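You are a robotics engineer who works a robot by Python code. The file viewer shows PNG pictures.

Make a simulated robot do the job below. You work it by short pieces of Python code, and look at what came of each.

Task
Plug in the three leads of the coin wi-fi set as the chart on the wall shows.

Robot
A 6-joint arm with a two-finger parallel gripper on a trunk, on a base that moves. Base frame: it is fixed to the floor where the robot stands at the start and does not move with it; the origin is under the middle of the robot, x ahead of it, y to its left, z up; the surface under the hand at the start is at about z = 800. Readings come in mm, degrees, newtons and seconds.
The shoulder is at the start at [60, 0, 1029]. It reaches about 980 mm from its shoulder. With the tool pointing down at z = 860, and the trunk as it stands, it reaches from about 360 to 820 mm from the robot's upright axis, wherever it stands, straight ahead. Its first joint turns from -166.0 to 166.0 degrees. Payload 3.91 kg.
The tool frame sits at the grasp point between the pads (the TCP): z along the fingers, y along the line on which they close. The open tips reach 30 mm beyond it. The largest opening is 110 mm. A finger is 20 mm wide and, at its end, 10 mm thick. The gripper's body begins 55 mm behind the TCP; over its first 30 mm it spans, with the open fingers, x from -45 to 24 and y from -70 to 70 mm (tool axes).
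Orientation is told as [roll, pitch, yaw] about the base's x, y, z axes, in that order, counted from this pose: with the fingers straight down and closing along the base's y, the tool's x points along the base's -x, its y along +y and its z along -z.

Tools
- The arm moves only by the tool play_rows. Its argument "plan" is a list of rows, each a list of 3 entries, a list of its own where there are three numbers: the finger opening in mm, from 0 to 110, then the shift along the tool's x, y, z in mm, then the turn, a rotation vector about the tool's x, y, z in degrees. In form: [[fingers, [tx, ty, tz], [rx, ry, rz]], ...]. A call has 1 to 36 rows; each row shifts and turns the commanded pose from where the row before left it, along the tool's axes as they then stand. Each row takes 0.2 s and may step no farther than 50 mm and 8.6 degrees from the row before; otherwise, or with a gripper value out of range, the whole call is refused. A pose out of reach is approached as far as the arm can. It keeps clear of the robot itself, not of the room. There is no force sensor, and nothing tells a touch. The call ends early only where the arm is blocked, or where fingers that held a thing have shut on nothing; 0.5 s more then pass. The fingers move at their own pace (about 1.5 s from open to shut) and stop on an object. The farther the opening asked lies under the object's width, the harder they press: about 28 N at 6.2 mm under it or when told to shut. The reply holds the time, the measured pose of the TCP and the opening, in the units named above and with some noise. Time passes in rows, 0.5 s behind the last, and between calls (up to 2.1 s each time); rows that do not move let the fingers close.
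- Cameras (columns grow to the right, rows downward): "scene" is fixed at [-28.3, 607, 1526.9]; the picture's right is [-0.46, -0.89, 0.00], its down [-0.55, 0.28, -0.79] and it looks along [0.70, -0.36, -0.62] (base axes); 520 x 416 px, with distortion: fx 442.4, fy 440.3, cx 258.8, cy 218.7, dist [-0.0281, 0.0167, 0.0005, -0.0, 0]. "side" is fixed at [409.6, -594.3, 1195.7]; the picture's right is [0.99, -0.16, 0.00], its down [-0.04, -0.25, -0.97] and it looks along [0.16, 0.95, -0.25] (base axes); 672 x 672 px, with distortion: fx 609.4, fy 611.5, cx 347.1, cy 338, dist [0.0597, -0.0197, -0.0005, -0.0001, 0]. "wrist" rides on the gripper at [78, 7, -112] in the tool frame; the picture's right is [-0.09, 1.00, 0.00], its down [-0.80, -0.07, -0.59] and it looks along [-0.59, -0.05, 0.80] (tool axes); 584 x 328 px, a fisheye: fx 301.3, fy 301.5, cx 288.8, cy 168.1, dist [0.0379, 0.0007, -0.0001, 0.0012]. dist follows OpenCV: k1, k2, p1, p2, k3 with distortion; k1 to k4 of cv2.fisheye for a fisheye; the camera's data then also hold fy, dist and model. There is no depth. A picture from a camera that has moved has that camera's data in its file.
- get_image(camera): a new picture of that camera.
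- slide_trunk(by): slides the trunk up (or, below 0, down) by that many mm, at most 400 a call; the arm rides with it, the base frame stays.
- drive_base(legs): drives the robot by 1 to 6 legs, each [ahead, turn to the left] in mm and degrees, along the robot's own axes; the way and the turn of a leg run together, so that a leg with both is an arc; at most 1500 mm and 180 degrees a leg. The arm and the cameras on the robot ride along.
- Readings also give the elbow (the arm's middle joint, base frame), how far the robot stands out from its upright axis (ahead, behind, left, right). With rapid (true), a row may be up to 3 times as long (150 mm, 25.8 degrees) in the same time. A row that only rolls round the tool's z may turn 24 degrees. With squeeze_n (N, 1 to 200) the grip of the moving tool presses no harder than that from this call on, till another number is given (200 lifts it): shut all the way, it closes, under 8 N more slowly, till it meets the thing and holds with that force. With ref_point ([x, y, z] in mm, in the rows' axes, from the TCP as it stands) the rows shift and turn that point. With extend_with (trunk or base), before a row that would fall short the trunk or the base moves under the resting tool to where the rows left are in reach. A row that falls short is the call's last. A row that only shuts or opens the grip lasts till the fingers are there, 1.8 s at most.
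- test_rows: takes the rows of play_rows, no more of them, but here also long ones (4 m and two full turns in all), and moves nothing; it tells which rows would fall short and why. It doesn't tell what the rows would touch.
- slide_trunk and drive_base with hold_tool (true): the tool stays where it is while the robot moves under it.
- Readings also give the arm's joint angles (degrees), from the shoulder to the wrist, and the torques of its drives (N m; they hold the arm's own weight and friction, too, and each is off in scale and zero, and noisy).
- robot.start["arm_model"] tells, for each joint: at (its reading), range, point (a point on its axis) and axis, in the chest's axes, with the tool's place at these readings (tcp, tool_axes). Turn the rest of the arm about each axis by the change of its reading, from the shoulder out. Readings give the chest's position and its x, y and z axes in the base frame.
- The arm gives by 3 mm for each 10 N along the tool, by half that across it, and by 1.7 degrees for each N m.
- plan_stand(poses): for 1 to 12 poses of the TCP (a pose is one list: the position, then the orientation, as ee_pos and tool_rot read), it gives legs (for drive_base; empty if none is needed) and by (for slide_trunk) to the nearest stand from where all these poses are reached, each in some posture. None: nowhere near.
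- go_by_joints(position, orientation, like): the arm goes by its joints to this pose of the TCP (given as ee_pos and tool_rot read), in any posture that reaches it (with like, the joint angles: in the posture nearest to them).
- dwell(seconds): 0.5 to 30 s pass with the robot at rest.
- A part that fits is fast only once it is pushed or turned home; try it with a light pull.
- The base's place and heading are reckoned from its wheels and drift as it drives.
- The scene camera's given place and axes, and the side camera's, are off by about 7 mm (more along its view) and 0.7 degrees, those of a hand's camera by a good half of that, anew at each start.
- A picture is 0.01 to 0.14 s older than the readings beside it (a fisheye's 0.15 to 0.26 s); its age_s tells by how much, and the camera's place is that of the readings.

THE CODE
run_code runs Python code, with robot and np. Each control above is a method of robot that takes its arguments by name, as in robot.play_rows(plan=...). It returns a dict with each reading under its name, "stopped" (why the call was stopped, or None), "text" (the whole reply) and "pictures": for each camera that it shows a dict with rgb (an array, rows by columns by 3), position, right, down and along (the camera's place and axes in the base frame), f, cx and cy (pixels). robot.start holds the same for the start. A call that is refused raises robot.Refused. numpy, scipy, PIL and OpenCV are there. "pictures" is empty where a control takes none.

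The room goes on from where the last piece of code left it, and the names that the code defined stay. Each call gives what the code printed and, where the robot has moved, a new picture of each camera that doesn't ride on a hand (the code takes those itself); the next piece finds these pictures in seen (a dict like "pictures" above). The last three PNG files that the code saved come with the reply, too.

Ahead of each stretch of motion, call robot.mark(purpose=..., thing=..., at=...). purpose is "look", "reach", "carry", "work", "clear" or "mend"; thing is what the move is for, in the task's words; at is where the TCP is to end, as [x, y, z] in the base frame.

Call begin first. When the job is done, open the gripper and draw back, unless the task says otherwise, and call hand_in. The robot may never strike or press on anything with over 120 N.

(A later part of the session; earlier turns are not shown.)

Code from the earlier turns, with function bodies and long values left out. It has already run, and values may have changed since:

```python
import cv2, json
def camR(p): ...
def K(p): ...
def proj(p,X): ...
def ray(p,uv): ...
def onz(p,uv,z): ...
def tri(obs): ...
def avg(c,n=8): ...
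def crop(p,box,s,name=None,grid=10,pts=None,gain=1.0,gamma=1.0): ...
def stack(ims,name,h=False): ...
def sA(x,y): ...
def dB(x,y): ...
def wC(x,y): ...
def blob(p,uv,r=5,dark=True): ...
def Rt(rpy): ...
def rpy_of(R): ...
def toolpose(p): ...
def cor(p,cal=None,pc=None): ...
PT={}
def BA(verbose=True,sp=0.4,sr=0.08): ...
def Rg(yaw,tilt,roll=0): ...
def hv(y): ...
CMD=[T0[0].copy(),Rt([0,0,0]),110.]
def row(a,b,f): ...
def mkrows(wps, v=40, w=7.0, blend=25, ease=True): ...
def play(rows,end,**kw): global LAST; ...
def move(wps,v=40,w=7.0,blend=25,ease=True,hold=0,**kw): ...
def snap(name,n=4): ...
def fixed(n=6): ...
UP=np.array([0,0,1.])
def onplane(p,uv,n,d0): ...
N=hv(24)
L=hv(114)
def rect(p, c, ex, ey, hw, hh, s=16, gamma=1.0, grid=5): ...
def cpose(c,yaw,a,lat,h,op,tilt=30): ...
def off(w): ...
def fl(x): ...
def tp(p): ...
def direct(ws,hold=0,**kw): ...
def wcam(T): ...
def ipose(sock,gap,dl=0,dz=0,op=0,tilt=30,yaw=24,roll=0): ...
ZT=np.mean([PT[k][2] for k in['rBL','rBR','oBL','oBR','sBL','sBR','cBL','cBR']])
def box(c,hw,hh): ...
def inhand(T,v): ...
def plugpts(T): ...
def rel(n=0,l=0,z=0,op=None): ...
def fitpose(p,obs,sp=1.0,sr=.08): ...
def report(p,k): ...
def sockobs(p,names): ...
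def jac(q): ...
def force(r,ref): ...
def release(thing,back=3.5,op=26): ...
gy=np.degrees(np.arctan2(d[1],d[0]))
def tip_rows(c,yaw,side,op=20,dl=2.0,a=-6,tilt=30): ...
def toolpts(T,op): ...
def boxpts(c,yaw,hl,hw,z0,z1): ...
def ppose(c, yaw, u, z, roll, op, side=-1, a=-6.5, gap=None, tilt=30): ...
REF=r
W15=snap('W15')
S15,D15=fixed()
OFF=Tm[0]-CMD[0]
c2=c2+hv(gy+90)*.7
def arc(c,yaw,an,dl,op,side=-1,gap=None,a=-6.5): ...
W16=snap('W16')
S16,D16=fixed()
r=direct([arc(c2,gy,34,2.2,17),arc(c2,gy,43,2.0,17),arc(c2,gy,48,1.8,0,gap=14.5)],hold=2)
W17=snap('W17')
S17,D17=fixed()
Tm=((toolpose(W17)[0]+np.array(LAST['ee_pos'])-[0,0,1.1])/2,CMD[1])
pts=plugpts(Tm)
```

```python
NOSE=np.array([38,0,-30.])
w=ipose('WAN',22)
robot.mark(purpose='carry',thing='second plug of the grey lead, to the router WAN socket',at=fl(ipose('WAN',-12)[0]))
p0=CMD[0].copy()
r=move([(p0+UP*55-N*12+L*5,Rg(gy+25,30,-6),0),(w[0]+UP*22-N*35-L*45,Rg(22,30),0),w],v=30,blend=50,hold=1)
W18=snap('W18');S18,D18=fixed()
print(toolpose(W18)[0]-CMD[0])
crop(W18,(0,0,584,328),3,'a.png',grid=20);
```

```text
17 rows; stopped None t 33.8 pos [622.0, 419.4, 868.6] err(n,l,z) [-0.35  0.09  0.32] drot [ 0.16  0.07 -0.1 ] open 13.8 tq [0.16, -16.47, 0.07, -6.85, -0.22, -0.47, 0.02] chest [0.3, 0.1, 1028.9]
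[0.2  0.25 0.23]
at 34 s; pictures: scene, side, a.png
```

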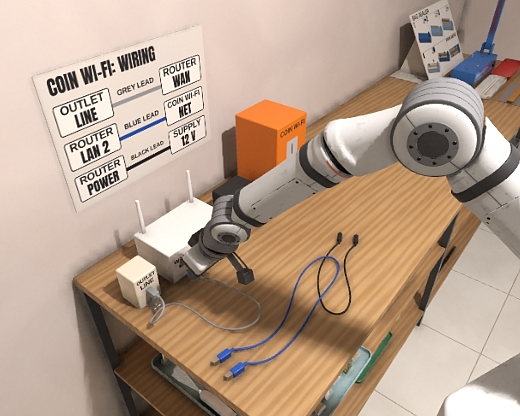

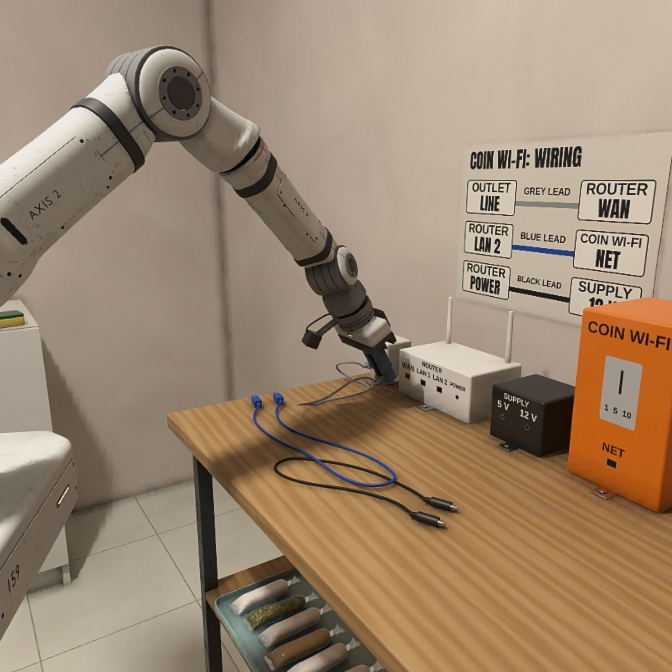

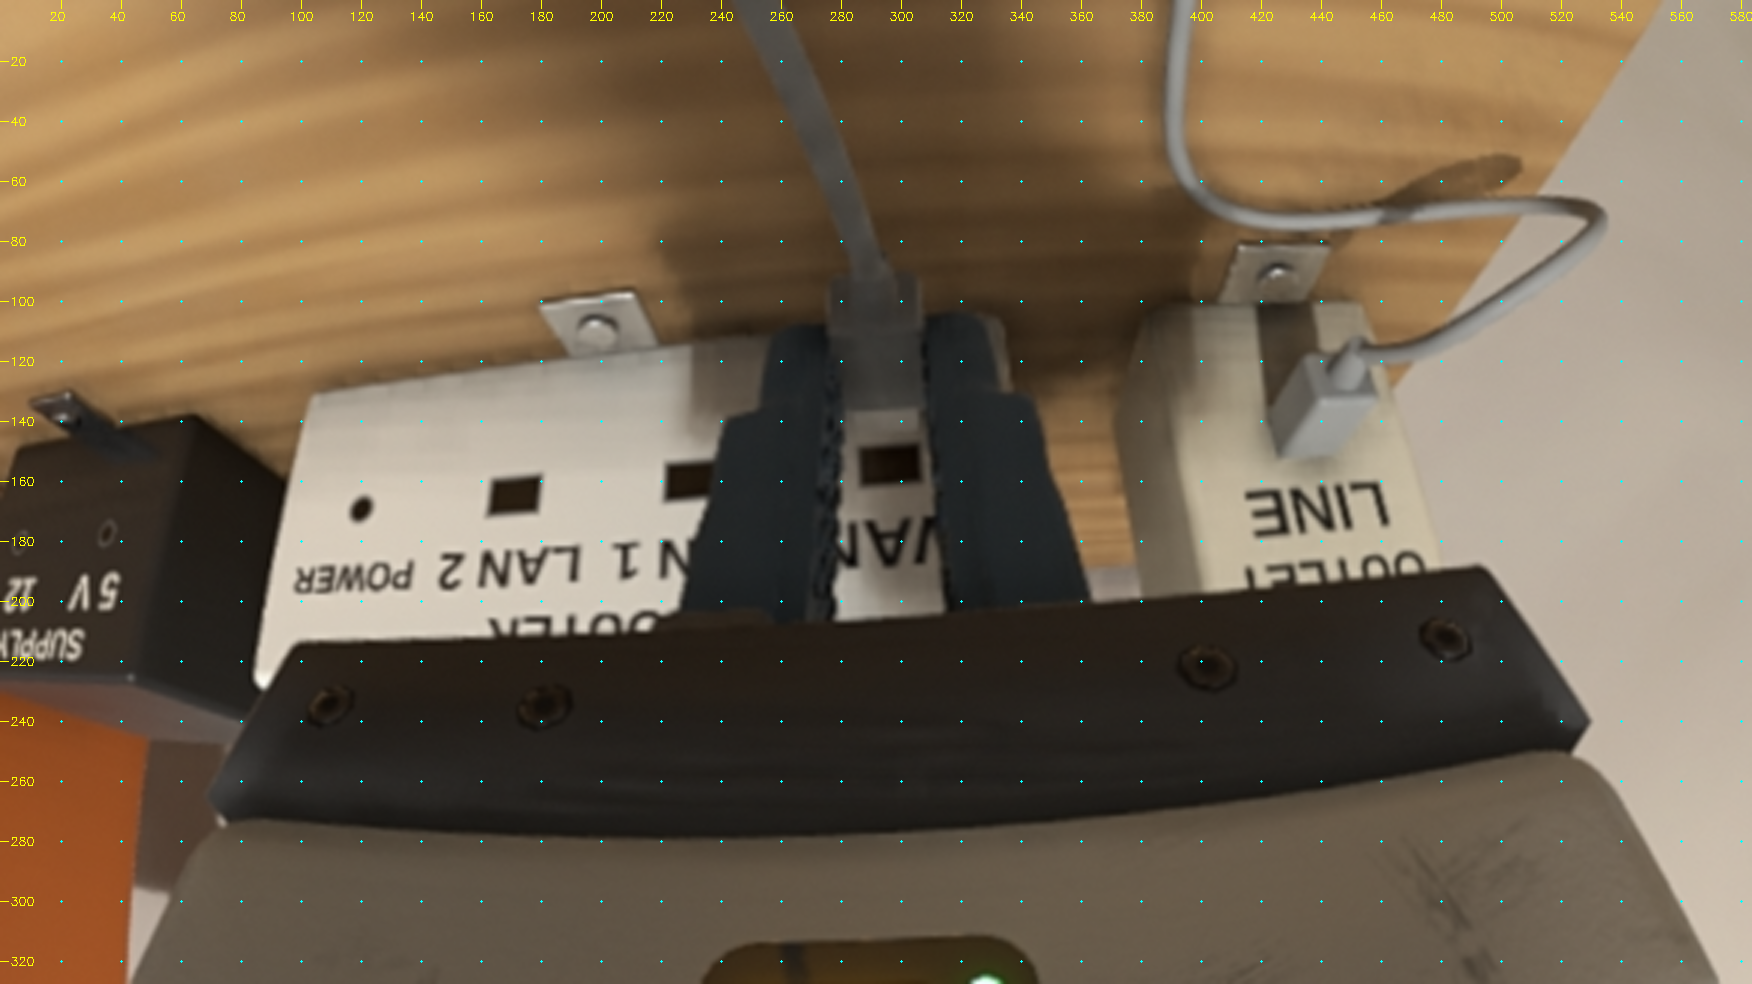

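```python
from scipy.ndimage import map_coordinates
def edgecentre(p,k,hw=6.65,hh=4.8):
    # centre of a rectangular socket from its four edges, in the rectified face
    im=rect(p,PT[k],-L,UP,10,9,s=10,grid=0).astype(float).mean(2)
    def e(prof,lo,hi,sg):
        g=sg*np.gradient(cv2.GaussianBlur(prof[None],(0,0),2)[0]);i=lo+g[lo:hi].argmax();w=np.clip(g[i-5:i+6]-g[i]*.5,0,None);return (w*np.arange(i-5,i+6)).sum()/w.sum()
    px=im[70:110].mean(0);py=im[:,70:130].mean(1)
    a,b=e(px,12,60,-1),e(px,140,188,1);c,d=e(py,20,65,-1),e(py,115,160,1)
    X=PT[k]-L*(((a+b)/2+.5)/10-10)+UP*(9-((c+d)/2+.5)/10);print(k,'size',(b-a)/10,(d-c)/10)
    return proj(cor(p),X)[0]
W18=snap('W18');S18,D18=fixed()
o=[(PT['WAN'],edgecentre(W18,'WAN')),(PT['LAN2'],edgecentre(W18,'LAN2'))]+sockobs(W18,['POWER'])
fitpose(W18,o);report(W18,'WAN')
pts=box(PT['WAN'],6.65,4.8)+plugpts(tp(W18))+toolpts(tp(W18),14)
stack([crop(W18,(265,80,325,170),11,gamma=.7,grid=5,pts=proj(cor(W18),pts)),crop(D18,(365,360,415,400),22,gamma=.7,grid=5,pts=proj(cor(D18),pts))],'a.png',True)
crop(W18,(0,160,60,195),16,'b.png',gamma=.6,grid=5,pts=proj(cor(W18),[PT['5V'],PT['12V']]));
```

```text
WAN size 13.247614676635195 9.284311354699563
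LAN2 size 13.026977504373423 9.390813539188617
pose fit [-0.74  0.59 -0.21  0.01  0.01 -0.01] res px [ 0.02  0.05  0.08 -0.09 -0.08  0.03]
nose-sock n,l,z [-22.23   1.01  -0.07]
at 34 s; pictures: a.png, b.png
```

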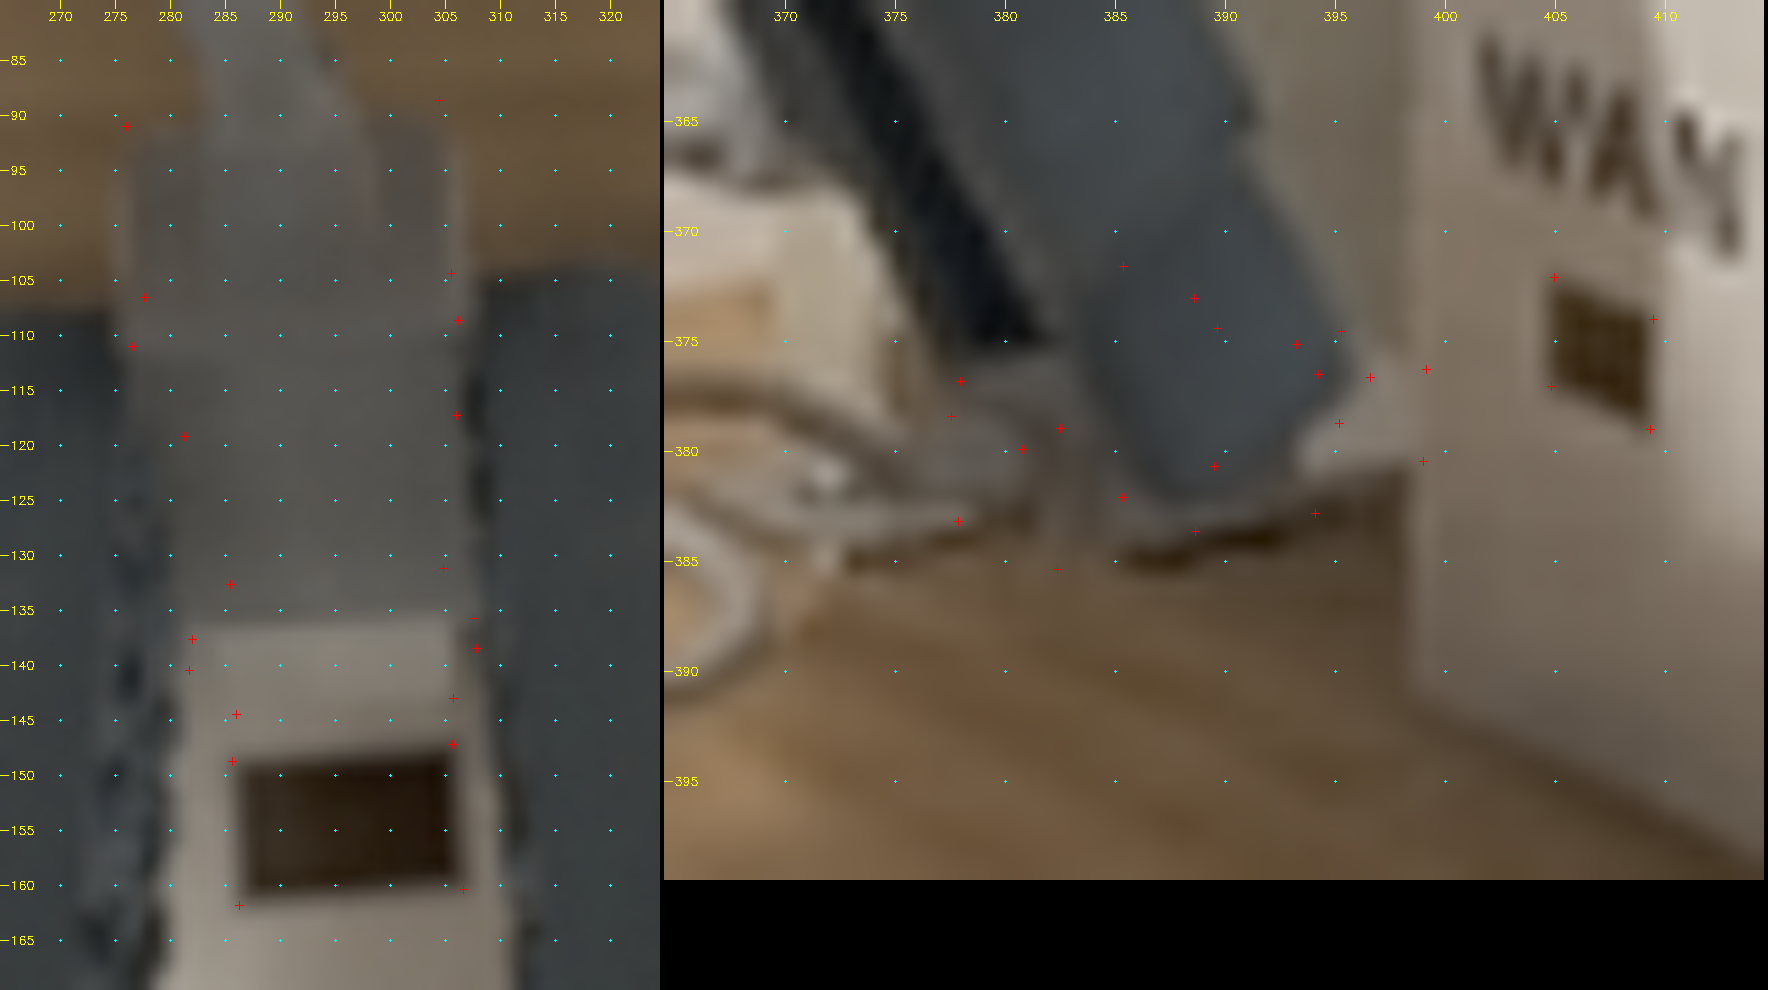

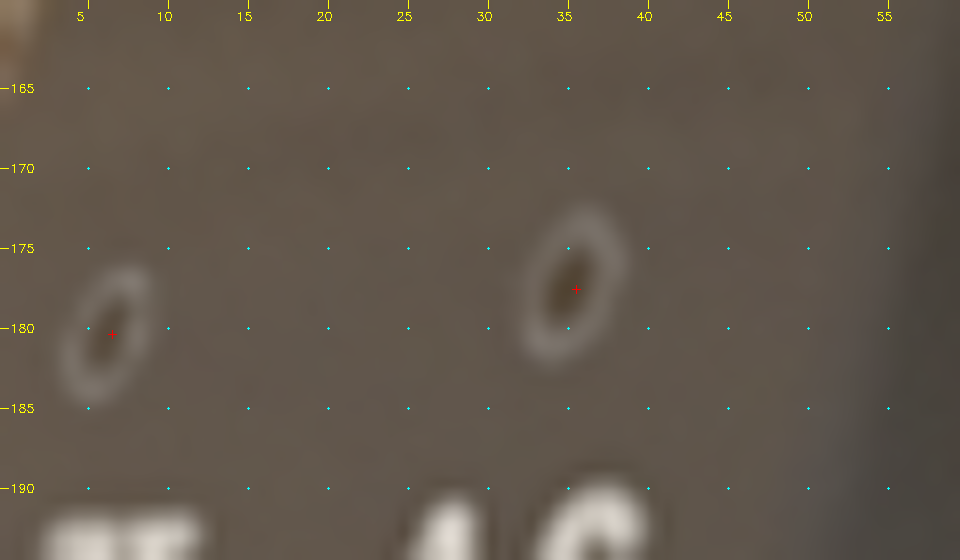

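```python
def check(name,k,refs,extra=(),sp=1.,sr=.08,wb=(270,115,320,165),db=None):
    W=snap(name);S,D=fixed();globals()[name]=W;globals()['D'+name[1:]]=D;globals()['S'+name[1:]]=S
    o=[]
    for q in refs:
        try: o+= sockobs(W,[q]) if q=='POWER' else [(PT[q],ringcentre(W,q) if q in('5V','12V') else edgecentre(W,q))]
        except Exception as e: print('no',q,e)
    o+=list(extra)
    if o: fitpose(W,o,sp,sr)
    v=report(W,k)
    pts=(box(PT[k],6.65,4.8) if k not in('POWER','12V') else [PT[k]+3.6*(L*np.cos(a)+UP*np.sin(a)) for a in np.arange(4)*np.pi/2])+plugpts(tp(W))
    u=np.round(proj(cor(D),PT[k])[0]).astype(int)
    stack([crop(W,wb,int(800/(wb[3]-wb[1])),gamma=.65,grid=5,pts=proj(cor(W),pts)),crop(D,db or (u[0]-35,u[1]-18,u[0]+15,u[1]+22),20,gamma=.7,grid=5,pts=proj(cor(D),pts))],'a.png',True)
    return v
r=move([rel(19.5,-.2,-.5)],v=10,hold=2)
v=check('W19','WAN',['LAN2','POWER'])
```

```text
6 rows; stopped None t 35.1 pos [641.0, 428.4, 867.9] err(n,l,z) [1.17 0.79 0.12] drot [ 0.08  0.25 -0.1 ] open 13.8 tq [-0.68, -18.02, 0.29, -7.07, -0.13, -0.5, 0.09] chest [0.4, 0.1, 1028.9]
LAN2 size 13.026808542624266 9.189365759687806
pose fit [-0.92  0.01  0.12 -0.01 -0.   -0.02] res px [ 0.13 -0.01 -0.15  0.  ]
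nose-sock n,l,z [-2.09  0.73 -0.87]
at 35 s; pictures: scene, side, a.png
```

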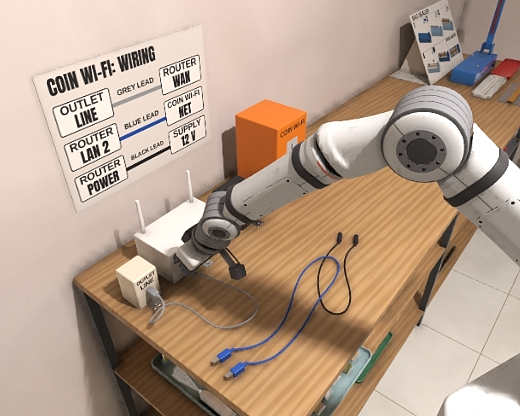

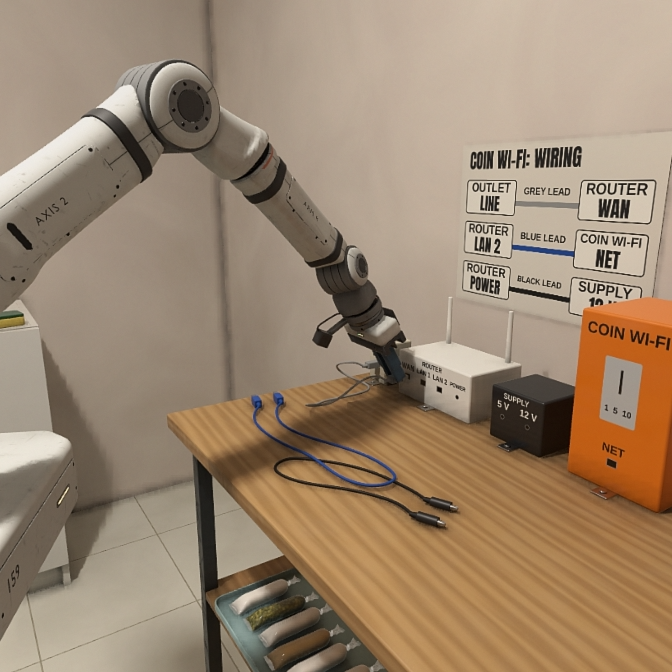

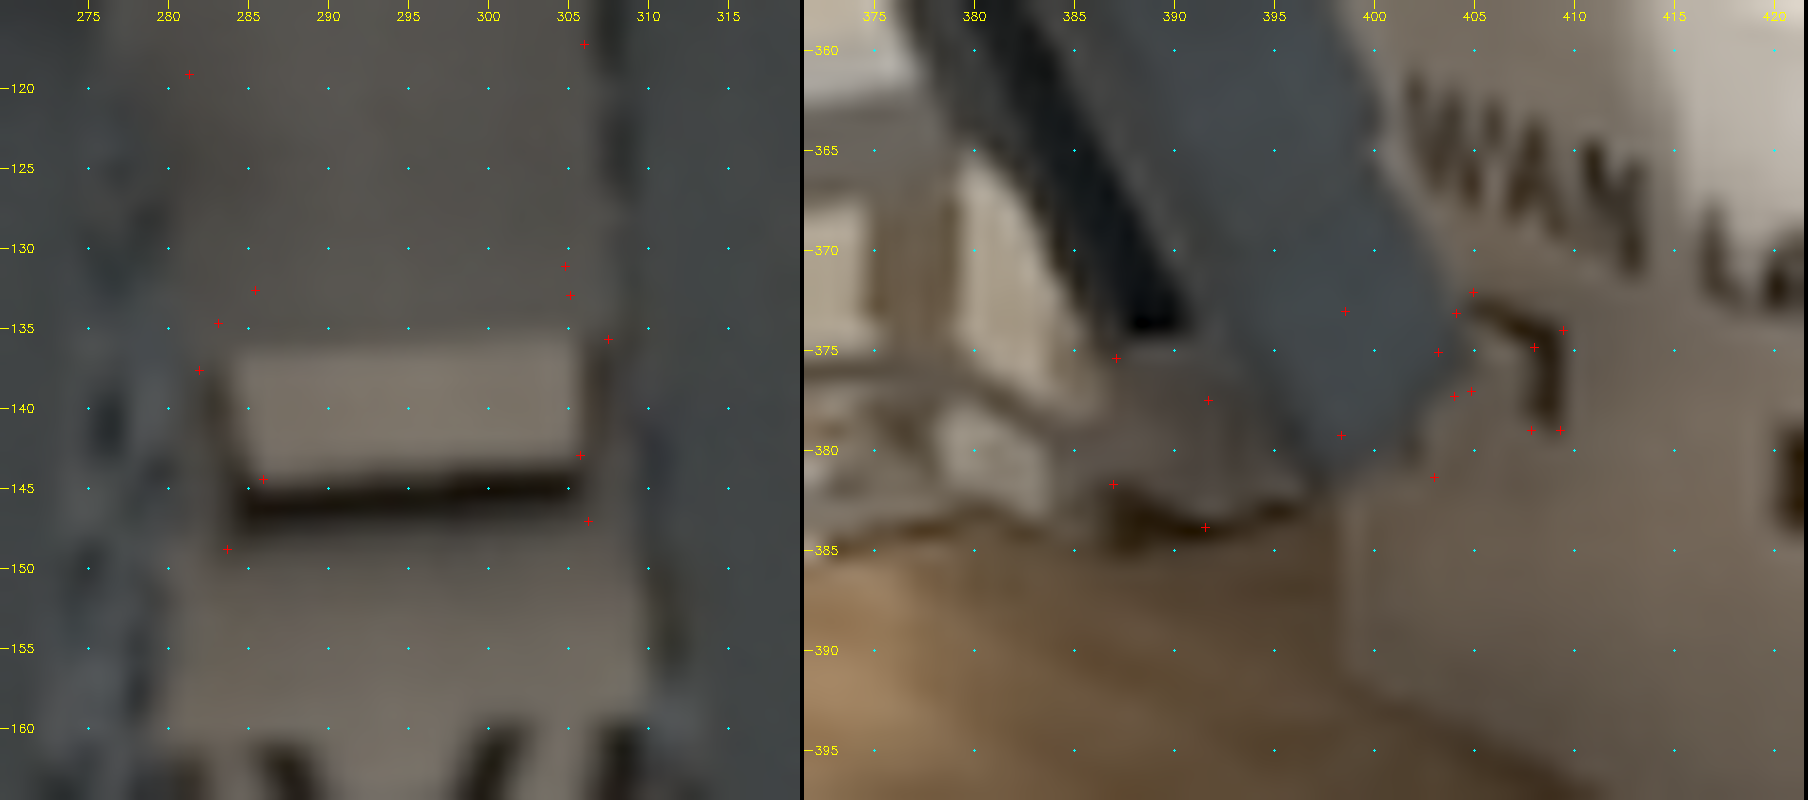

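```python
REF=LAST
robot.mark(purpose='work',thing='second plug of the grey lead: press it into the router WAN socket',at=fl(CMD[0]+N*14))
r=direct([rel(.7,-.5,.5),rel(4,-.5,.5),rel(8,-.5,.5)]);F=force(r,REF)
if F[0]<9:
    r=move([rel(16,0,-.3)],v=4.1,ease=False,hold=1);F=force(r,REF)
    check('W20','WAN',['LAN2','POWER'],sp=2,sr=.2)
    robot.mark(purpose='work',thing='second plug of the grey lead: light pull to check that it holds',at=fl(CMD[0]-N*10))
    back=-(np.array(r['ee_pos'])-CMD[0])@N+4.5
    r=move([rel(-back,0,0.3)],v=5,ease=False,hold=1);F=force(r,REF)
v=check('W21','WAN',['LAN2','POWER'],sp=2,sr=.2,wb=(265,80,325,165))
```

```text
3 rows; stopped None t 36.0 pos [645.9, 430.1, 868.0] err(n,l,z) [-1.66  0.85 -0.28] drot [-0.2   0.46 -0.2 ] open 13.8 tq [0.26, -18.31, 0.03, -8.91, -0.22, -1.07, 0.02] chest [0.1, -0.0, 1028.9]
  force n,l,z [ 3.81 -0.38 -0.05]
5 rows; stopped None t 37.2 pos [655.0, 434.7, 869.1] err(n,l,z) [-7.48  1.35  1.12] drot [-0.37  1.04 -0.25] open 13.8 tq [2.35, -18.5, -0.01, -13.98, -1.04, -3.36, 0.07] chest [-2.1, -1.3, 1029.0]
  force n,l,z [18.31 -1.28 -2.52]
LAN2 size 13.209861809116134 9.381499949667457
pose fit [-0.57  1.08  0.64  0.01  0.   -0.04] res px [ 0.04  0.03 -0.04 -0.03]
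nose-sock n,l,z [13.41  0.15 -1.02]
4 rows; stopped None t 38.2 pos [653.7, 434.3, 869.5] err(n,l,z) [3.15 1.51 1.22] drot [ 0.4  -0.26 -0.25] open 13.8 tq [-2.82, -18.2, 0.05, -4.65, 0.27, 0.55, 0.01] chest [1.5, 0.0, 1028.2]
  force n,l,z [-8.18  1.38  2.01]
LAN2 size 13.198922509564994 9.284681926481912
pose fit [-0.96  1.58  1.08  0.01  0.   -0.06] res px [ 0.07  0.04 -0.06 -0.03]
nose-sock n,l,z [13.14  0.07 -0.71]
at 38 s; pictures: scene, side, a.png
```

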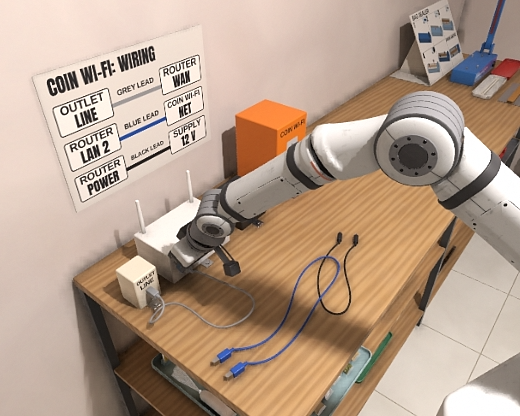

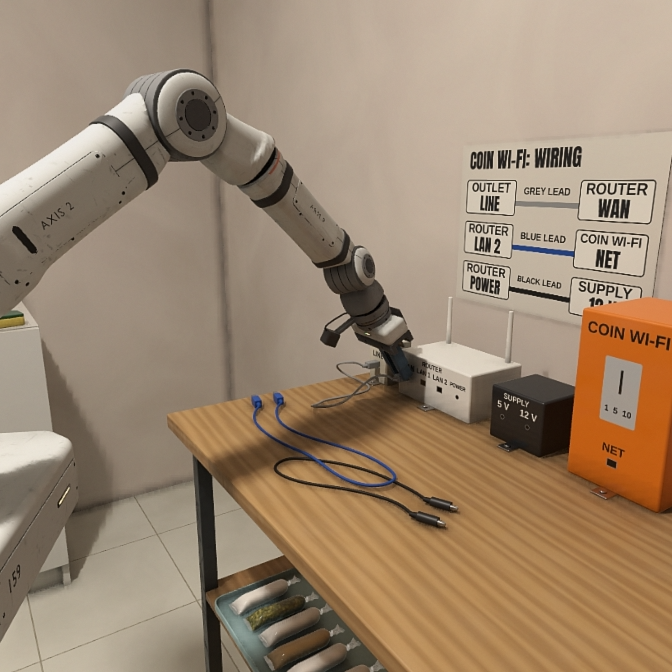

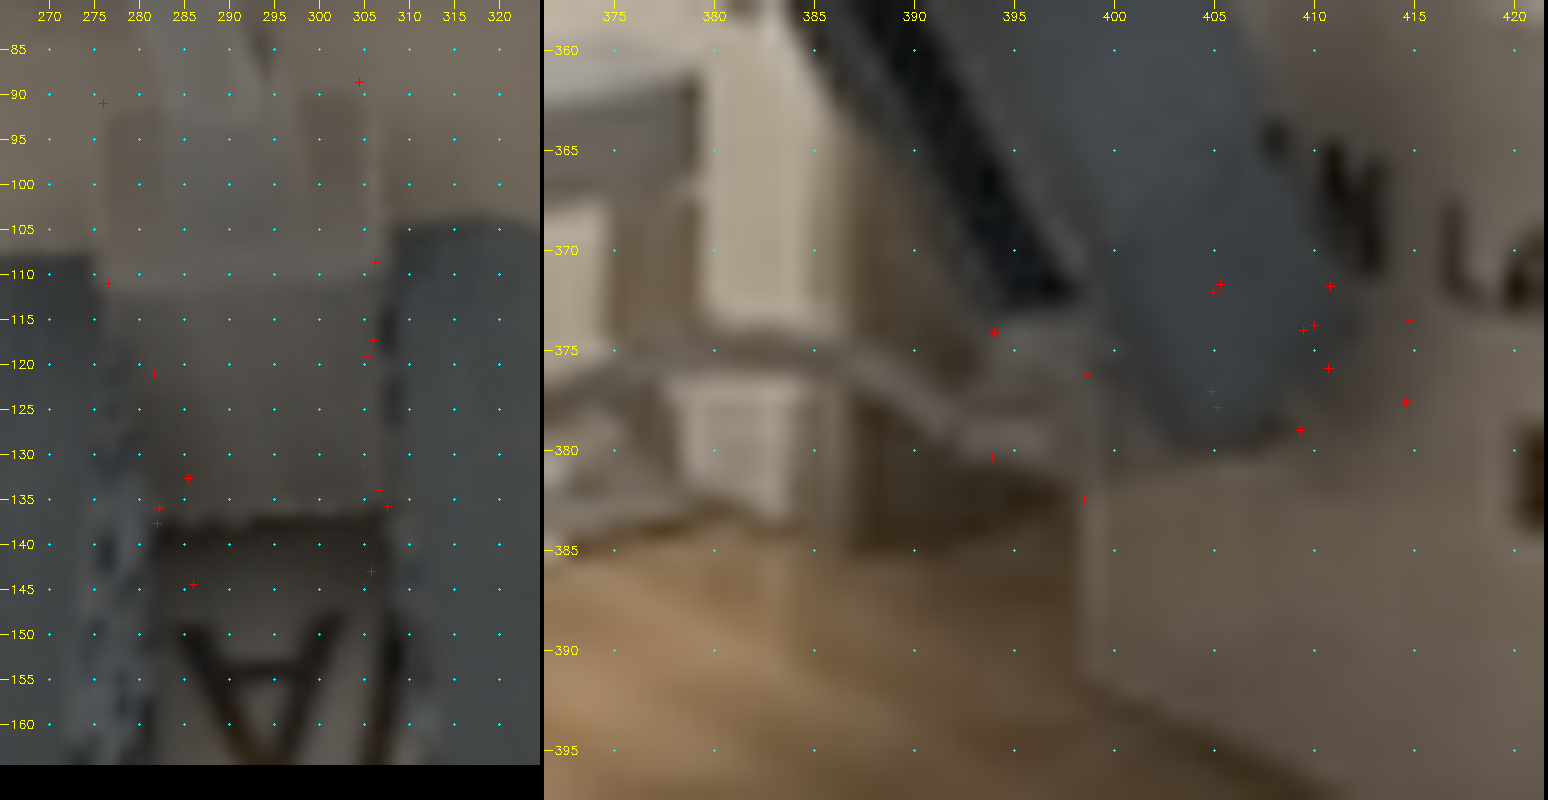

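```python
bc=PT['b1'].copy();by=100.5;OFF=np.array([0,0,.2])
w=ppose(bc,by,-4,19,15,17)
wps=[rel(-24,0,58,26),(w[0]+UP*65-hv(by)*10,Rg(by-8,30,-13),17),w]
t=robot.test_rows(plan=mkrows(wps,v=38,blend=40));print(t['text'])
if 'every row' in t['text']:
    release('second plug of the grey lead')
    robot.mark(purpose='reach',thing='first plug of the blue lead',at=fl(w[0]))
    r=move(wps,v=32,w=8,blend=35,hold=1);REF=r
    W22=snap('W22');S22,D22=fixed()
    Tm=((toolpose(W22)[0]+np.array(LAST['ee_pos'])-[0,0,1.1])/2,CMD[1]);print(Tm[0]-CMD[0],OFF)
    pts=toolpts(Tm,r['opening'])+boxpts(bc,by,13,6,ZT,ZT+12)
    stack([crop(W22,(240,50,400,170),7,gamma=.7,grid=5,pts=proj(wcam(Tm),pts)),crop(S22,(200,325,260,385),14,gamma=.9,grid=5,pts=proj(cor(S22),pts))],'a.png',True);
```

```text
every row is in reach
2 rows; stopped None t 39.2 pos [654.7, 432.2, 868.2] err(n,l,z) [-0.29 -0.81 -0.08] drot [-0.08 -0.04 -0.15] open 25.9 tq [-0.77, -17.28, -0.02, -7.47, 0.03, -0.36, -0.01] chest [0.6, 0.6, 1030.1]
16 rows; stopped None t 42.8 pos [428.5, 431.8, 847.0] err(n,l,z) [ 0.3  -0.34  0.15] drot [0.28 0.18 0.05] open 16.7 tq [-0.59, -14.13, -0.1, -5.12, 0.16, 0.28, 0.07] chest [0.4, 0.5, 1030.1]
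[ 1.02 -0.49 -1.34] [0.  0.  0.2]
at 43 s; pictures: scene, side, a.png
```

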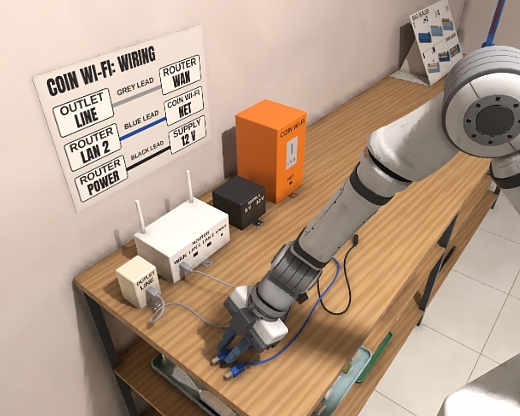

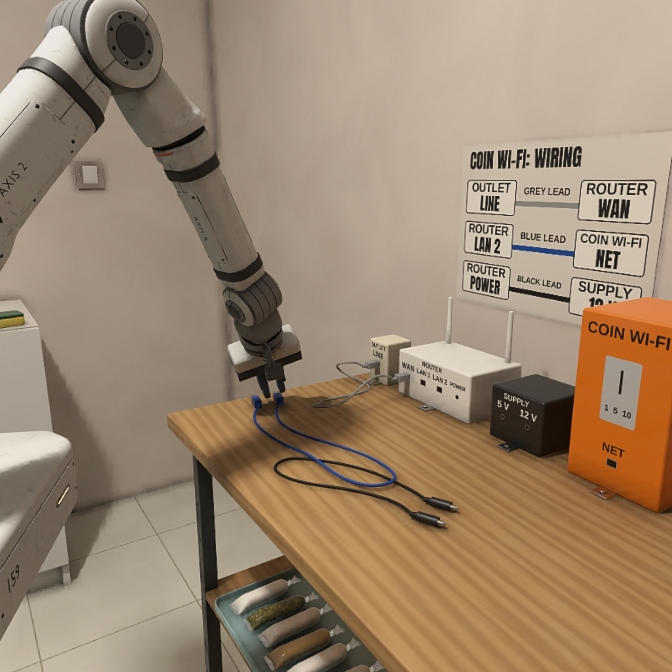

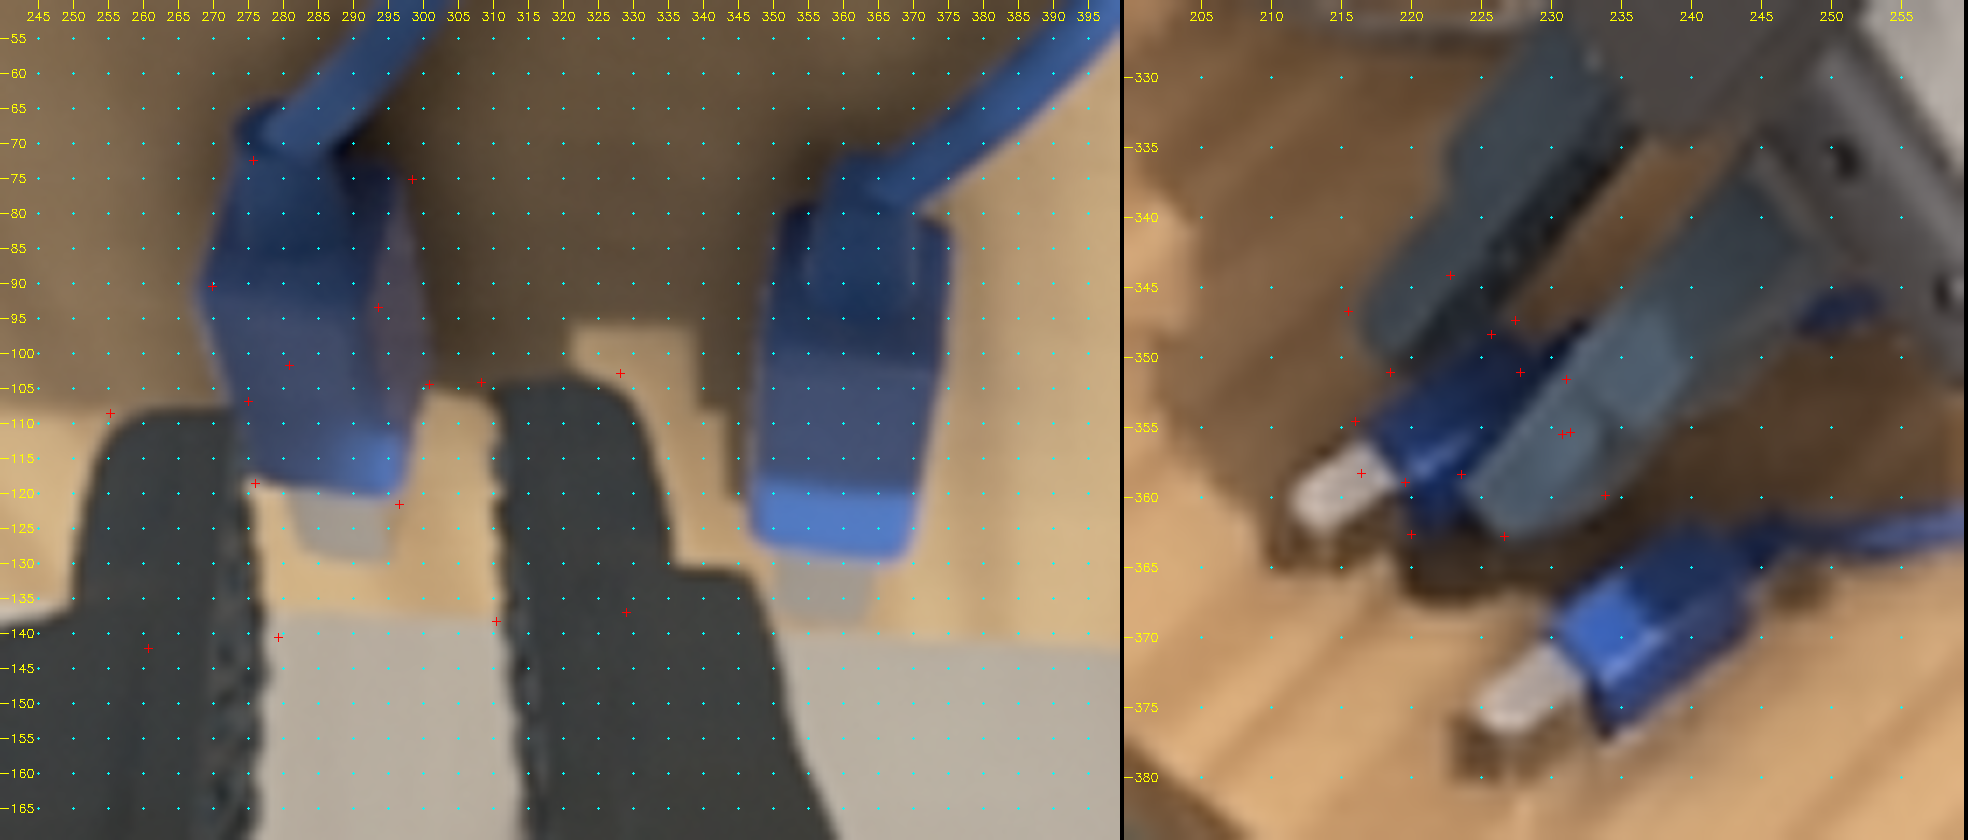

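```python
def tipgrip(c,yaw,thing,side=-1):
    robot.mark(purpose='work',thing=thing+': tip it onto its flat side and grip it',at=fl(arc(c,yaw,48,1.8,0,side,14.5)[0]))
    r=direct([arc(c,yaw,-18.4,-1.5,17,side),arc(c,yaw,-18.4,2.2,17,side)]+[arc(c,yaw,an,2.4,17,side) for an in(-13,0,12,24)])
    F=force(r,REF);lat=-(F[0]*N+F[1]*L)@hv(yaw+90)*side;print('lat',lat)
    if F[2]<-2.2 and lat>0:
        r=direct([arc(c,yaw,34,2.3,17,side),arc(c,yaw,43,2.0,17,side),arc(c,yaw,48,1.8,0,side,14.5)],hold=2);force(r,REF)
    return r
def meanT(W): return ((toolpose(W)[0]+np.array(LAST['ee_pos'])-[0,0,1.1])/2,CMD[1])
OFF=np.array([1.,-.5,-.8]);bc=bc-hv(by)*.7-hv(by+90)*.3
r=tipgrip(bc,by,'first plug of the blue lead')
W23=snap('W23');S23,D23=fixed();Tm=meanT(W23)
pts=plugpts(Tm)
stack([crop(W23,(240,50,340,170),8,gamma=.7,grid=5,pts=proj(wcam(Tm),pts)),crop(S23,(195,320,255,380),16,gamma=.9,grid=5,pts=proj(cor(S23),pts))],'a.png',True);
```

```text
6 rows; stopped None t 44.4 pos [438.5, 433.5, 840.4] err(n,l,z) [ 1.81 -0.83  2.39] drot [ 0.45 -0.32 -0.25] open 17.3 tq [-1.48, -11.91, 0.1, -2.81, -0.21, 0.3, 0.12] chest [0.4, 0.3, 1030.1]
  force n,l,z [-3.13 -0.09 -2.75]
lat 3.0254572340054473
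5 rows; stopped None t 46.0 pos [441.9, 433.8, 846.0] err(n,l,z) [-0.27 -0.67 10.16] drot [ 0.79 -0.38 -0.34] open 5.2 tq [-1.09, -6.31, 0.0, 0.67, -0.45, -0.89, 0.0] chest [-1.2, -1.1, 1027.8]
  force n,l,z [ -2.68  -1.89 -12.89]
at 46 s; pictures: scene, side, a.png
```

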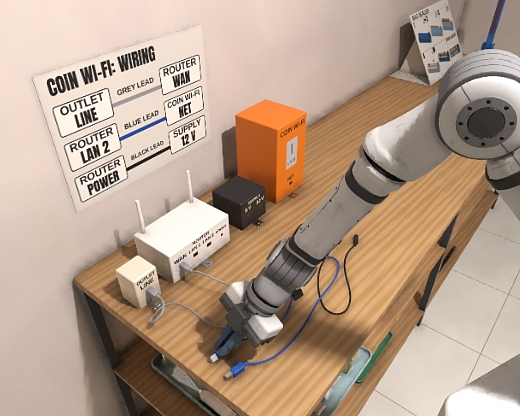

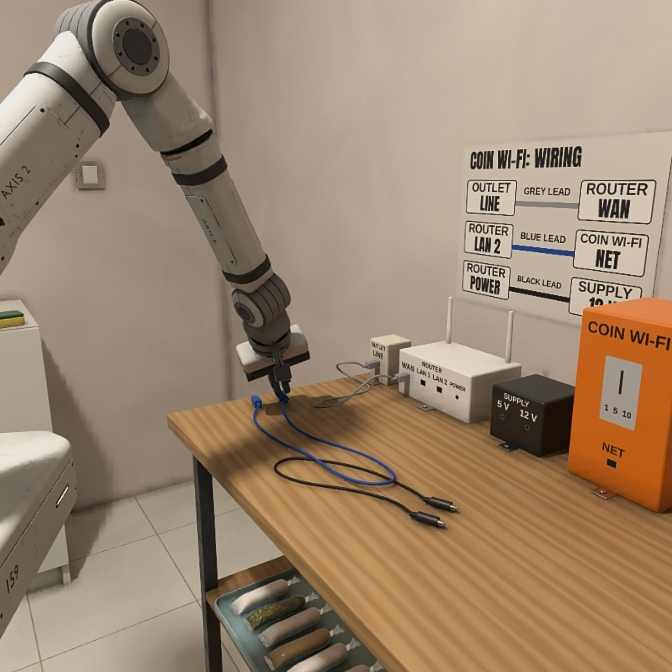

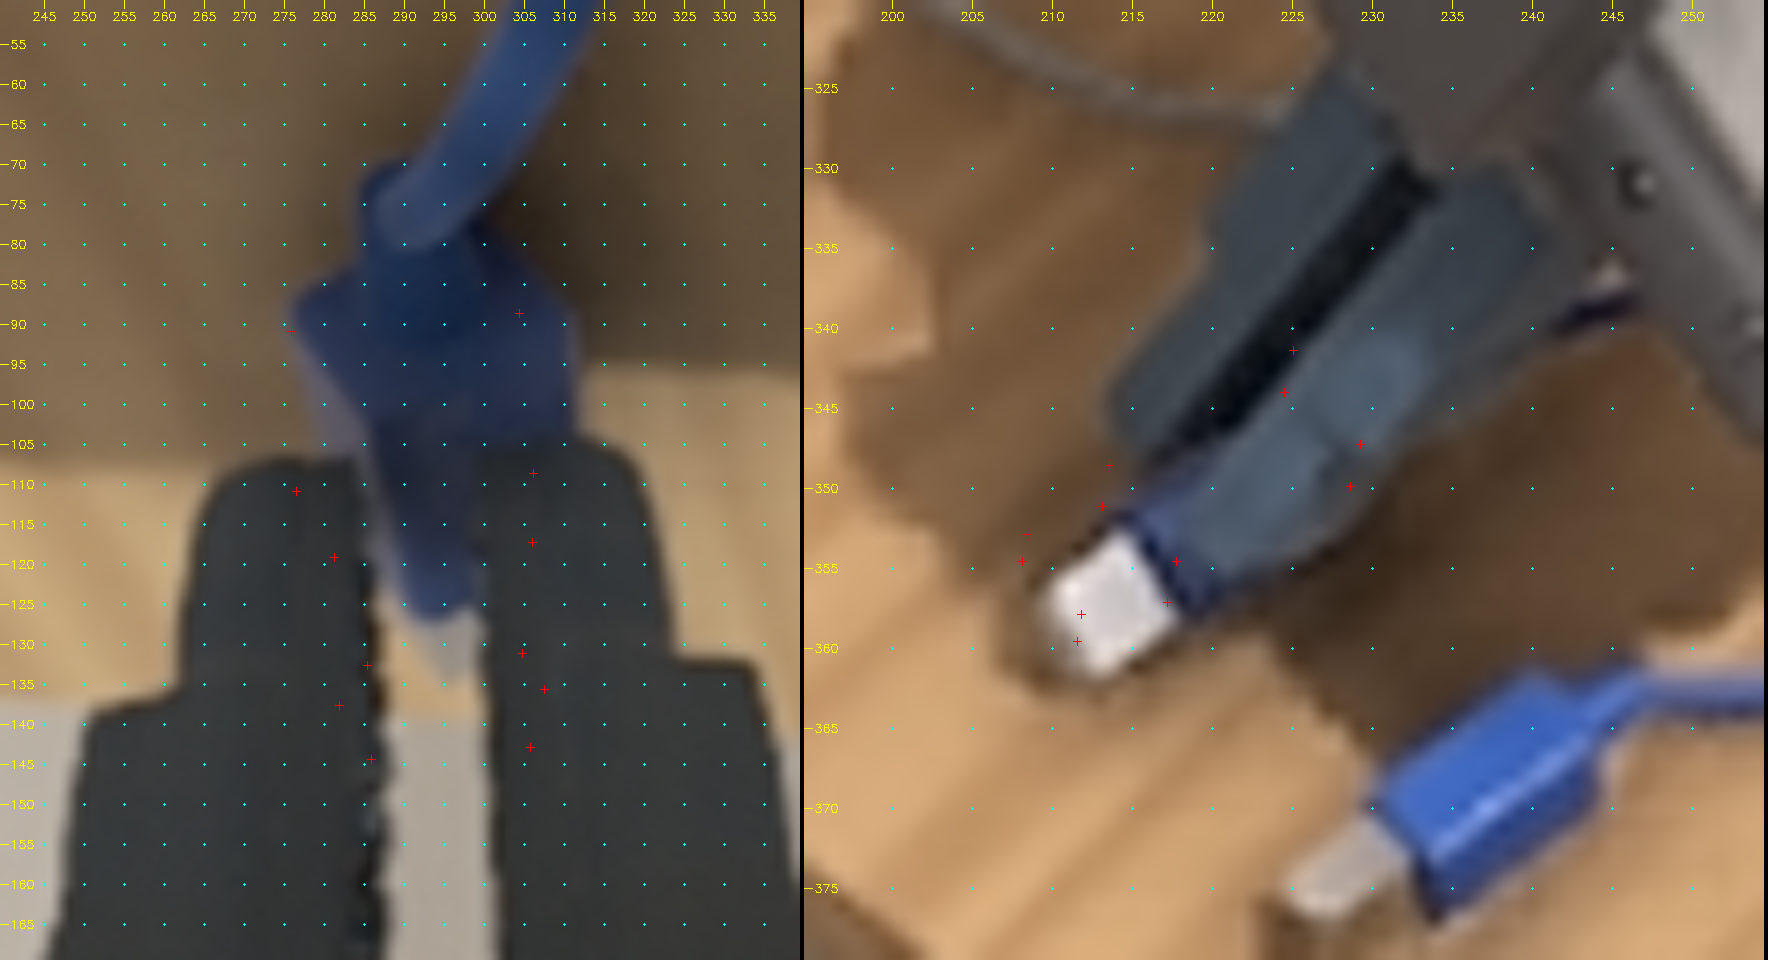

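```python
def qpose(c,yaw,u,z,roll,op,a=-6.5):
    R=Rg(yaw,30,-roll);p=np.array([c[0],c[1],ZT+z])+hv(yaw)*a-hv(yaw+90)*(6+u)
    return (p-R@np.array([10,op/2,30.])-OFF,R,op)
ws=[qpose(bc,by,0,11,13,12.5),qpose(bc,by,3.5,11.8,9,12.5),qpose(bc,by,7,10.6,4,12.5),qpose(bc,by,9.5,8.8,0,12.5)]
robot.mark(purpose='mend',thing='first plug of the blue lead: press it over onto its flat side',at=fl(ws[-1][0]))
r=direct(ws,hold=1);force(r,REF)
W24=snap('W24');S24,D24=fixed();Tm=meanT(W24)
pts=toolpts(Tm,r['opening'])
stack([crop(W24,(240,50,340,170),8,gamma=.7,grid=5,pts=proj(wcam(Tm),pts)),crop(D24,(250,370,310,430),16,gamma=.7,grid=5,pts=proj(cor(D24),pts))],'a.png',True);
```

```text
5 rows; stopped None t 47.2 pos [461.5, 438.2, 843.1] err(n,l,z) [-1.36  0.37  2.2 ] drot [ 0.07  0.19 -0.2 ] open 12.8 tq [0.39, -12.77, 0.01, -4.18, -0.15, -0.06, 0.04] chest [-1.4, -0.6, 1029.4]
  force n,l,z [ 0.07 -1.88 -2.31]
at 47 s; pictures: scene, side, a.png
```

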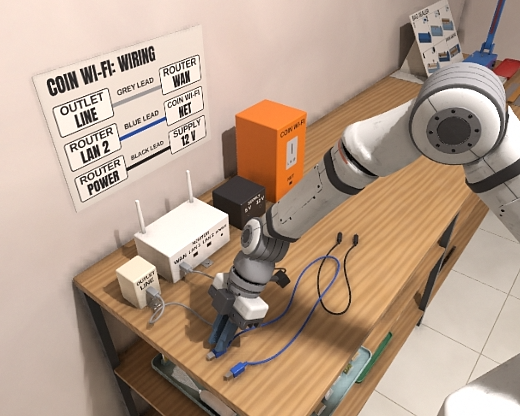

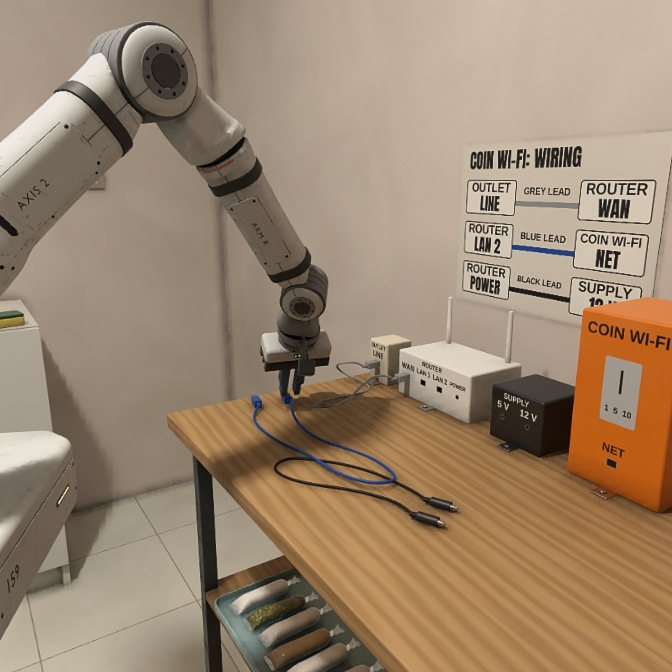

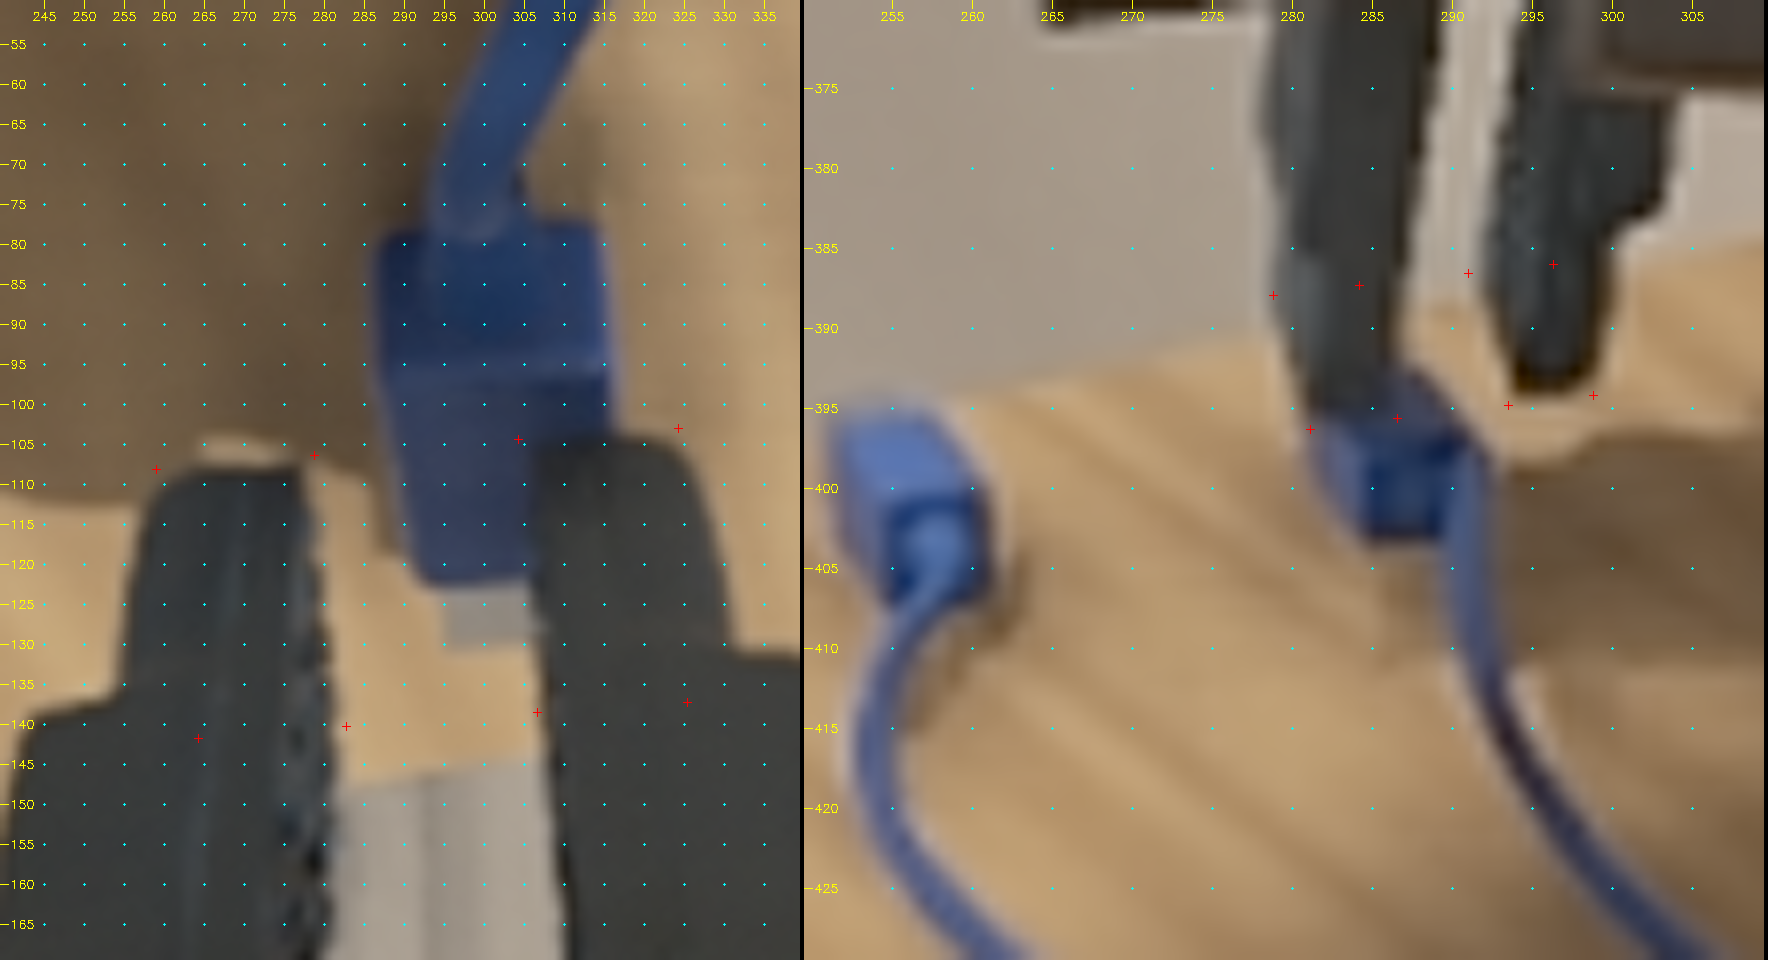

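```python
h,l=hv(by),hv(by+90)
def relp(a,lat,z,op): return (CMD[0]+h*a+l*lat+UP*z,CMD[1],op)
ws=[relp(0,.8,3,18.5),relp(-1,4.6,3.2,18.5),relp(-1.5,4.8,-1.5,18.5),relp(-1.5,4.8,-5.5,18.5)]
robot.mark(purpose='reach',thing='first plug of the blue lead',at=fl(ws[-1][0]))
r=direct(ws);force(r,REF)
W25=snap('W25');S25,D25=fixed();Tm=meanT(W25)
pts=plugpts(Tm)
stack([crop(W25,(240,50,340,170),8,gamma=.7,grid=5,pts=proj(wcam(Tm),pts)),crop(D25,(250,370,310,430),16,gamma=.7,grid=5)],'a.png',True);
```

```text
4 rows; stopped None t 48.5 pos [457.3, 435.2, 843.6] err(n,l,z) [-1.4  -0.32  8.2 ] drot [ 0.36  0.24 -0.1 ] open 19.4 tq [3.57, -8.34, 0.03, -2.61, -1.02, -1.51, -0.1] chest [-1.3, -0.3, 1028.8]
  force n,l,z [  2.43  -7.06 -10.  ]
at 49 s; pictures: scene, side, a.png
```

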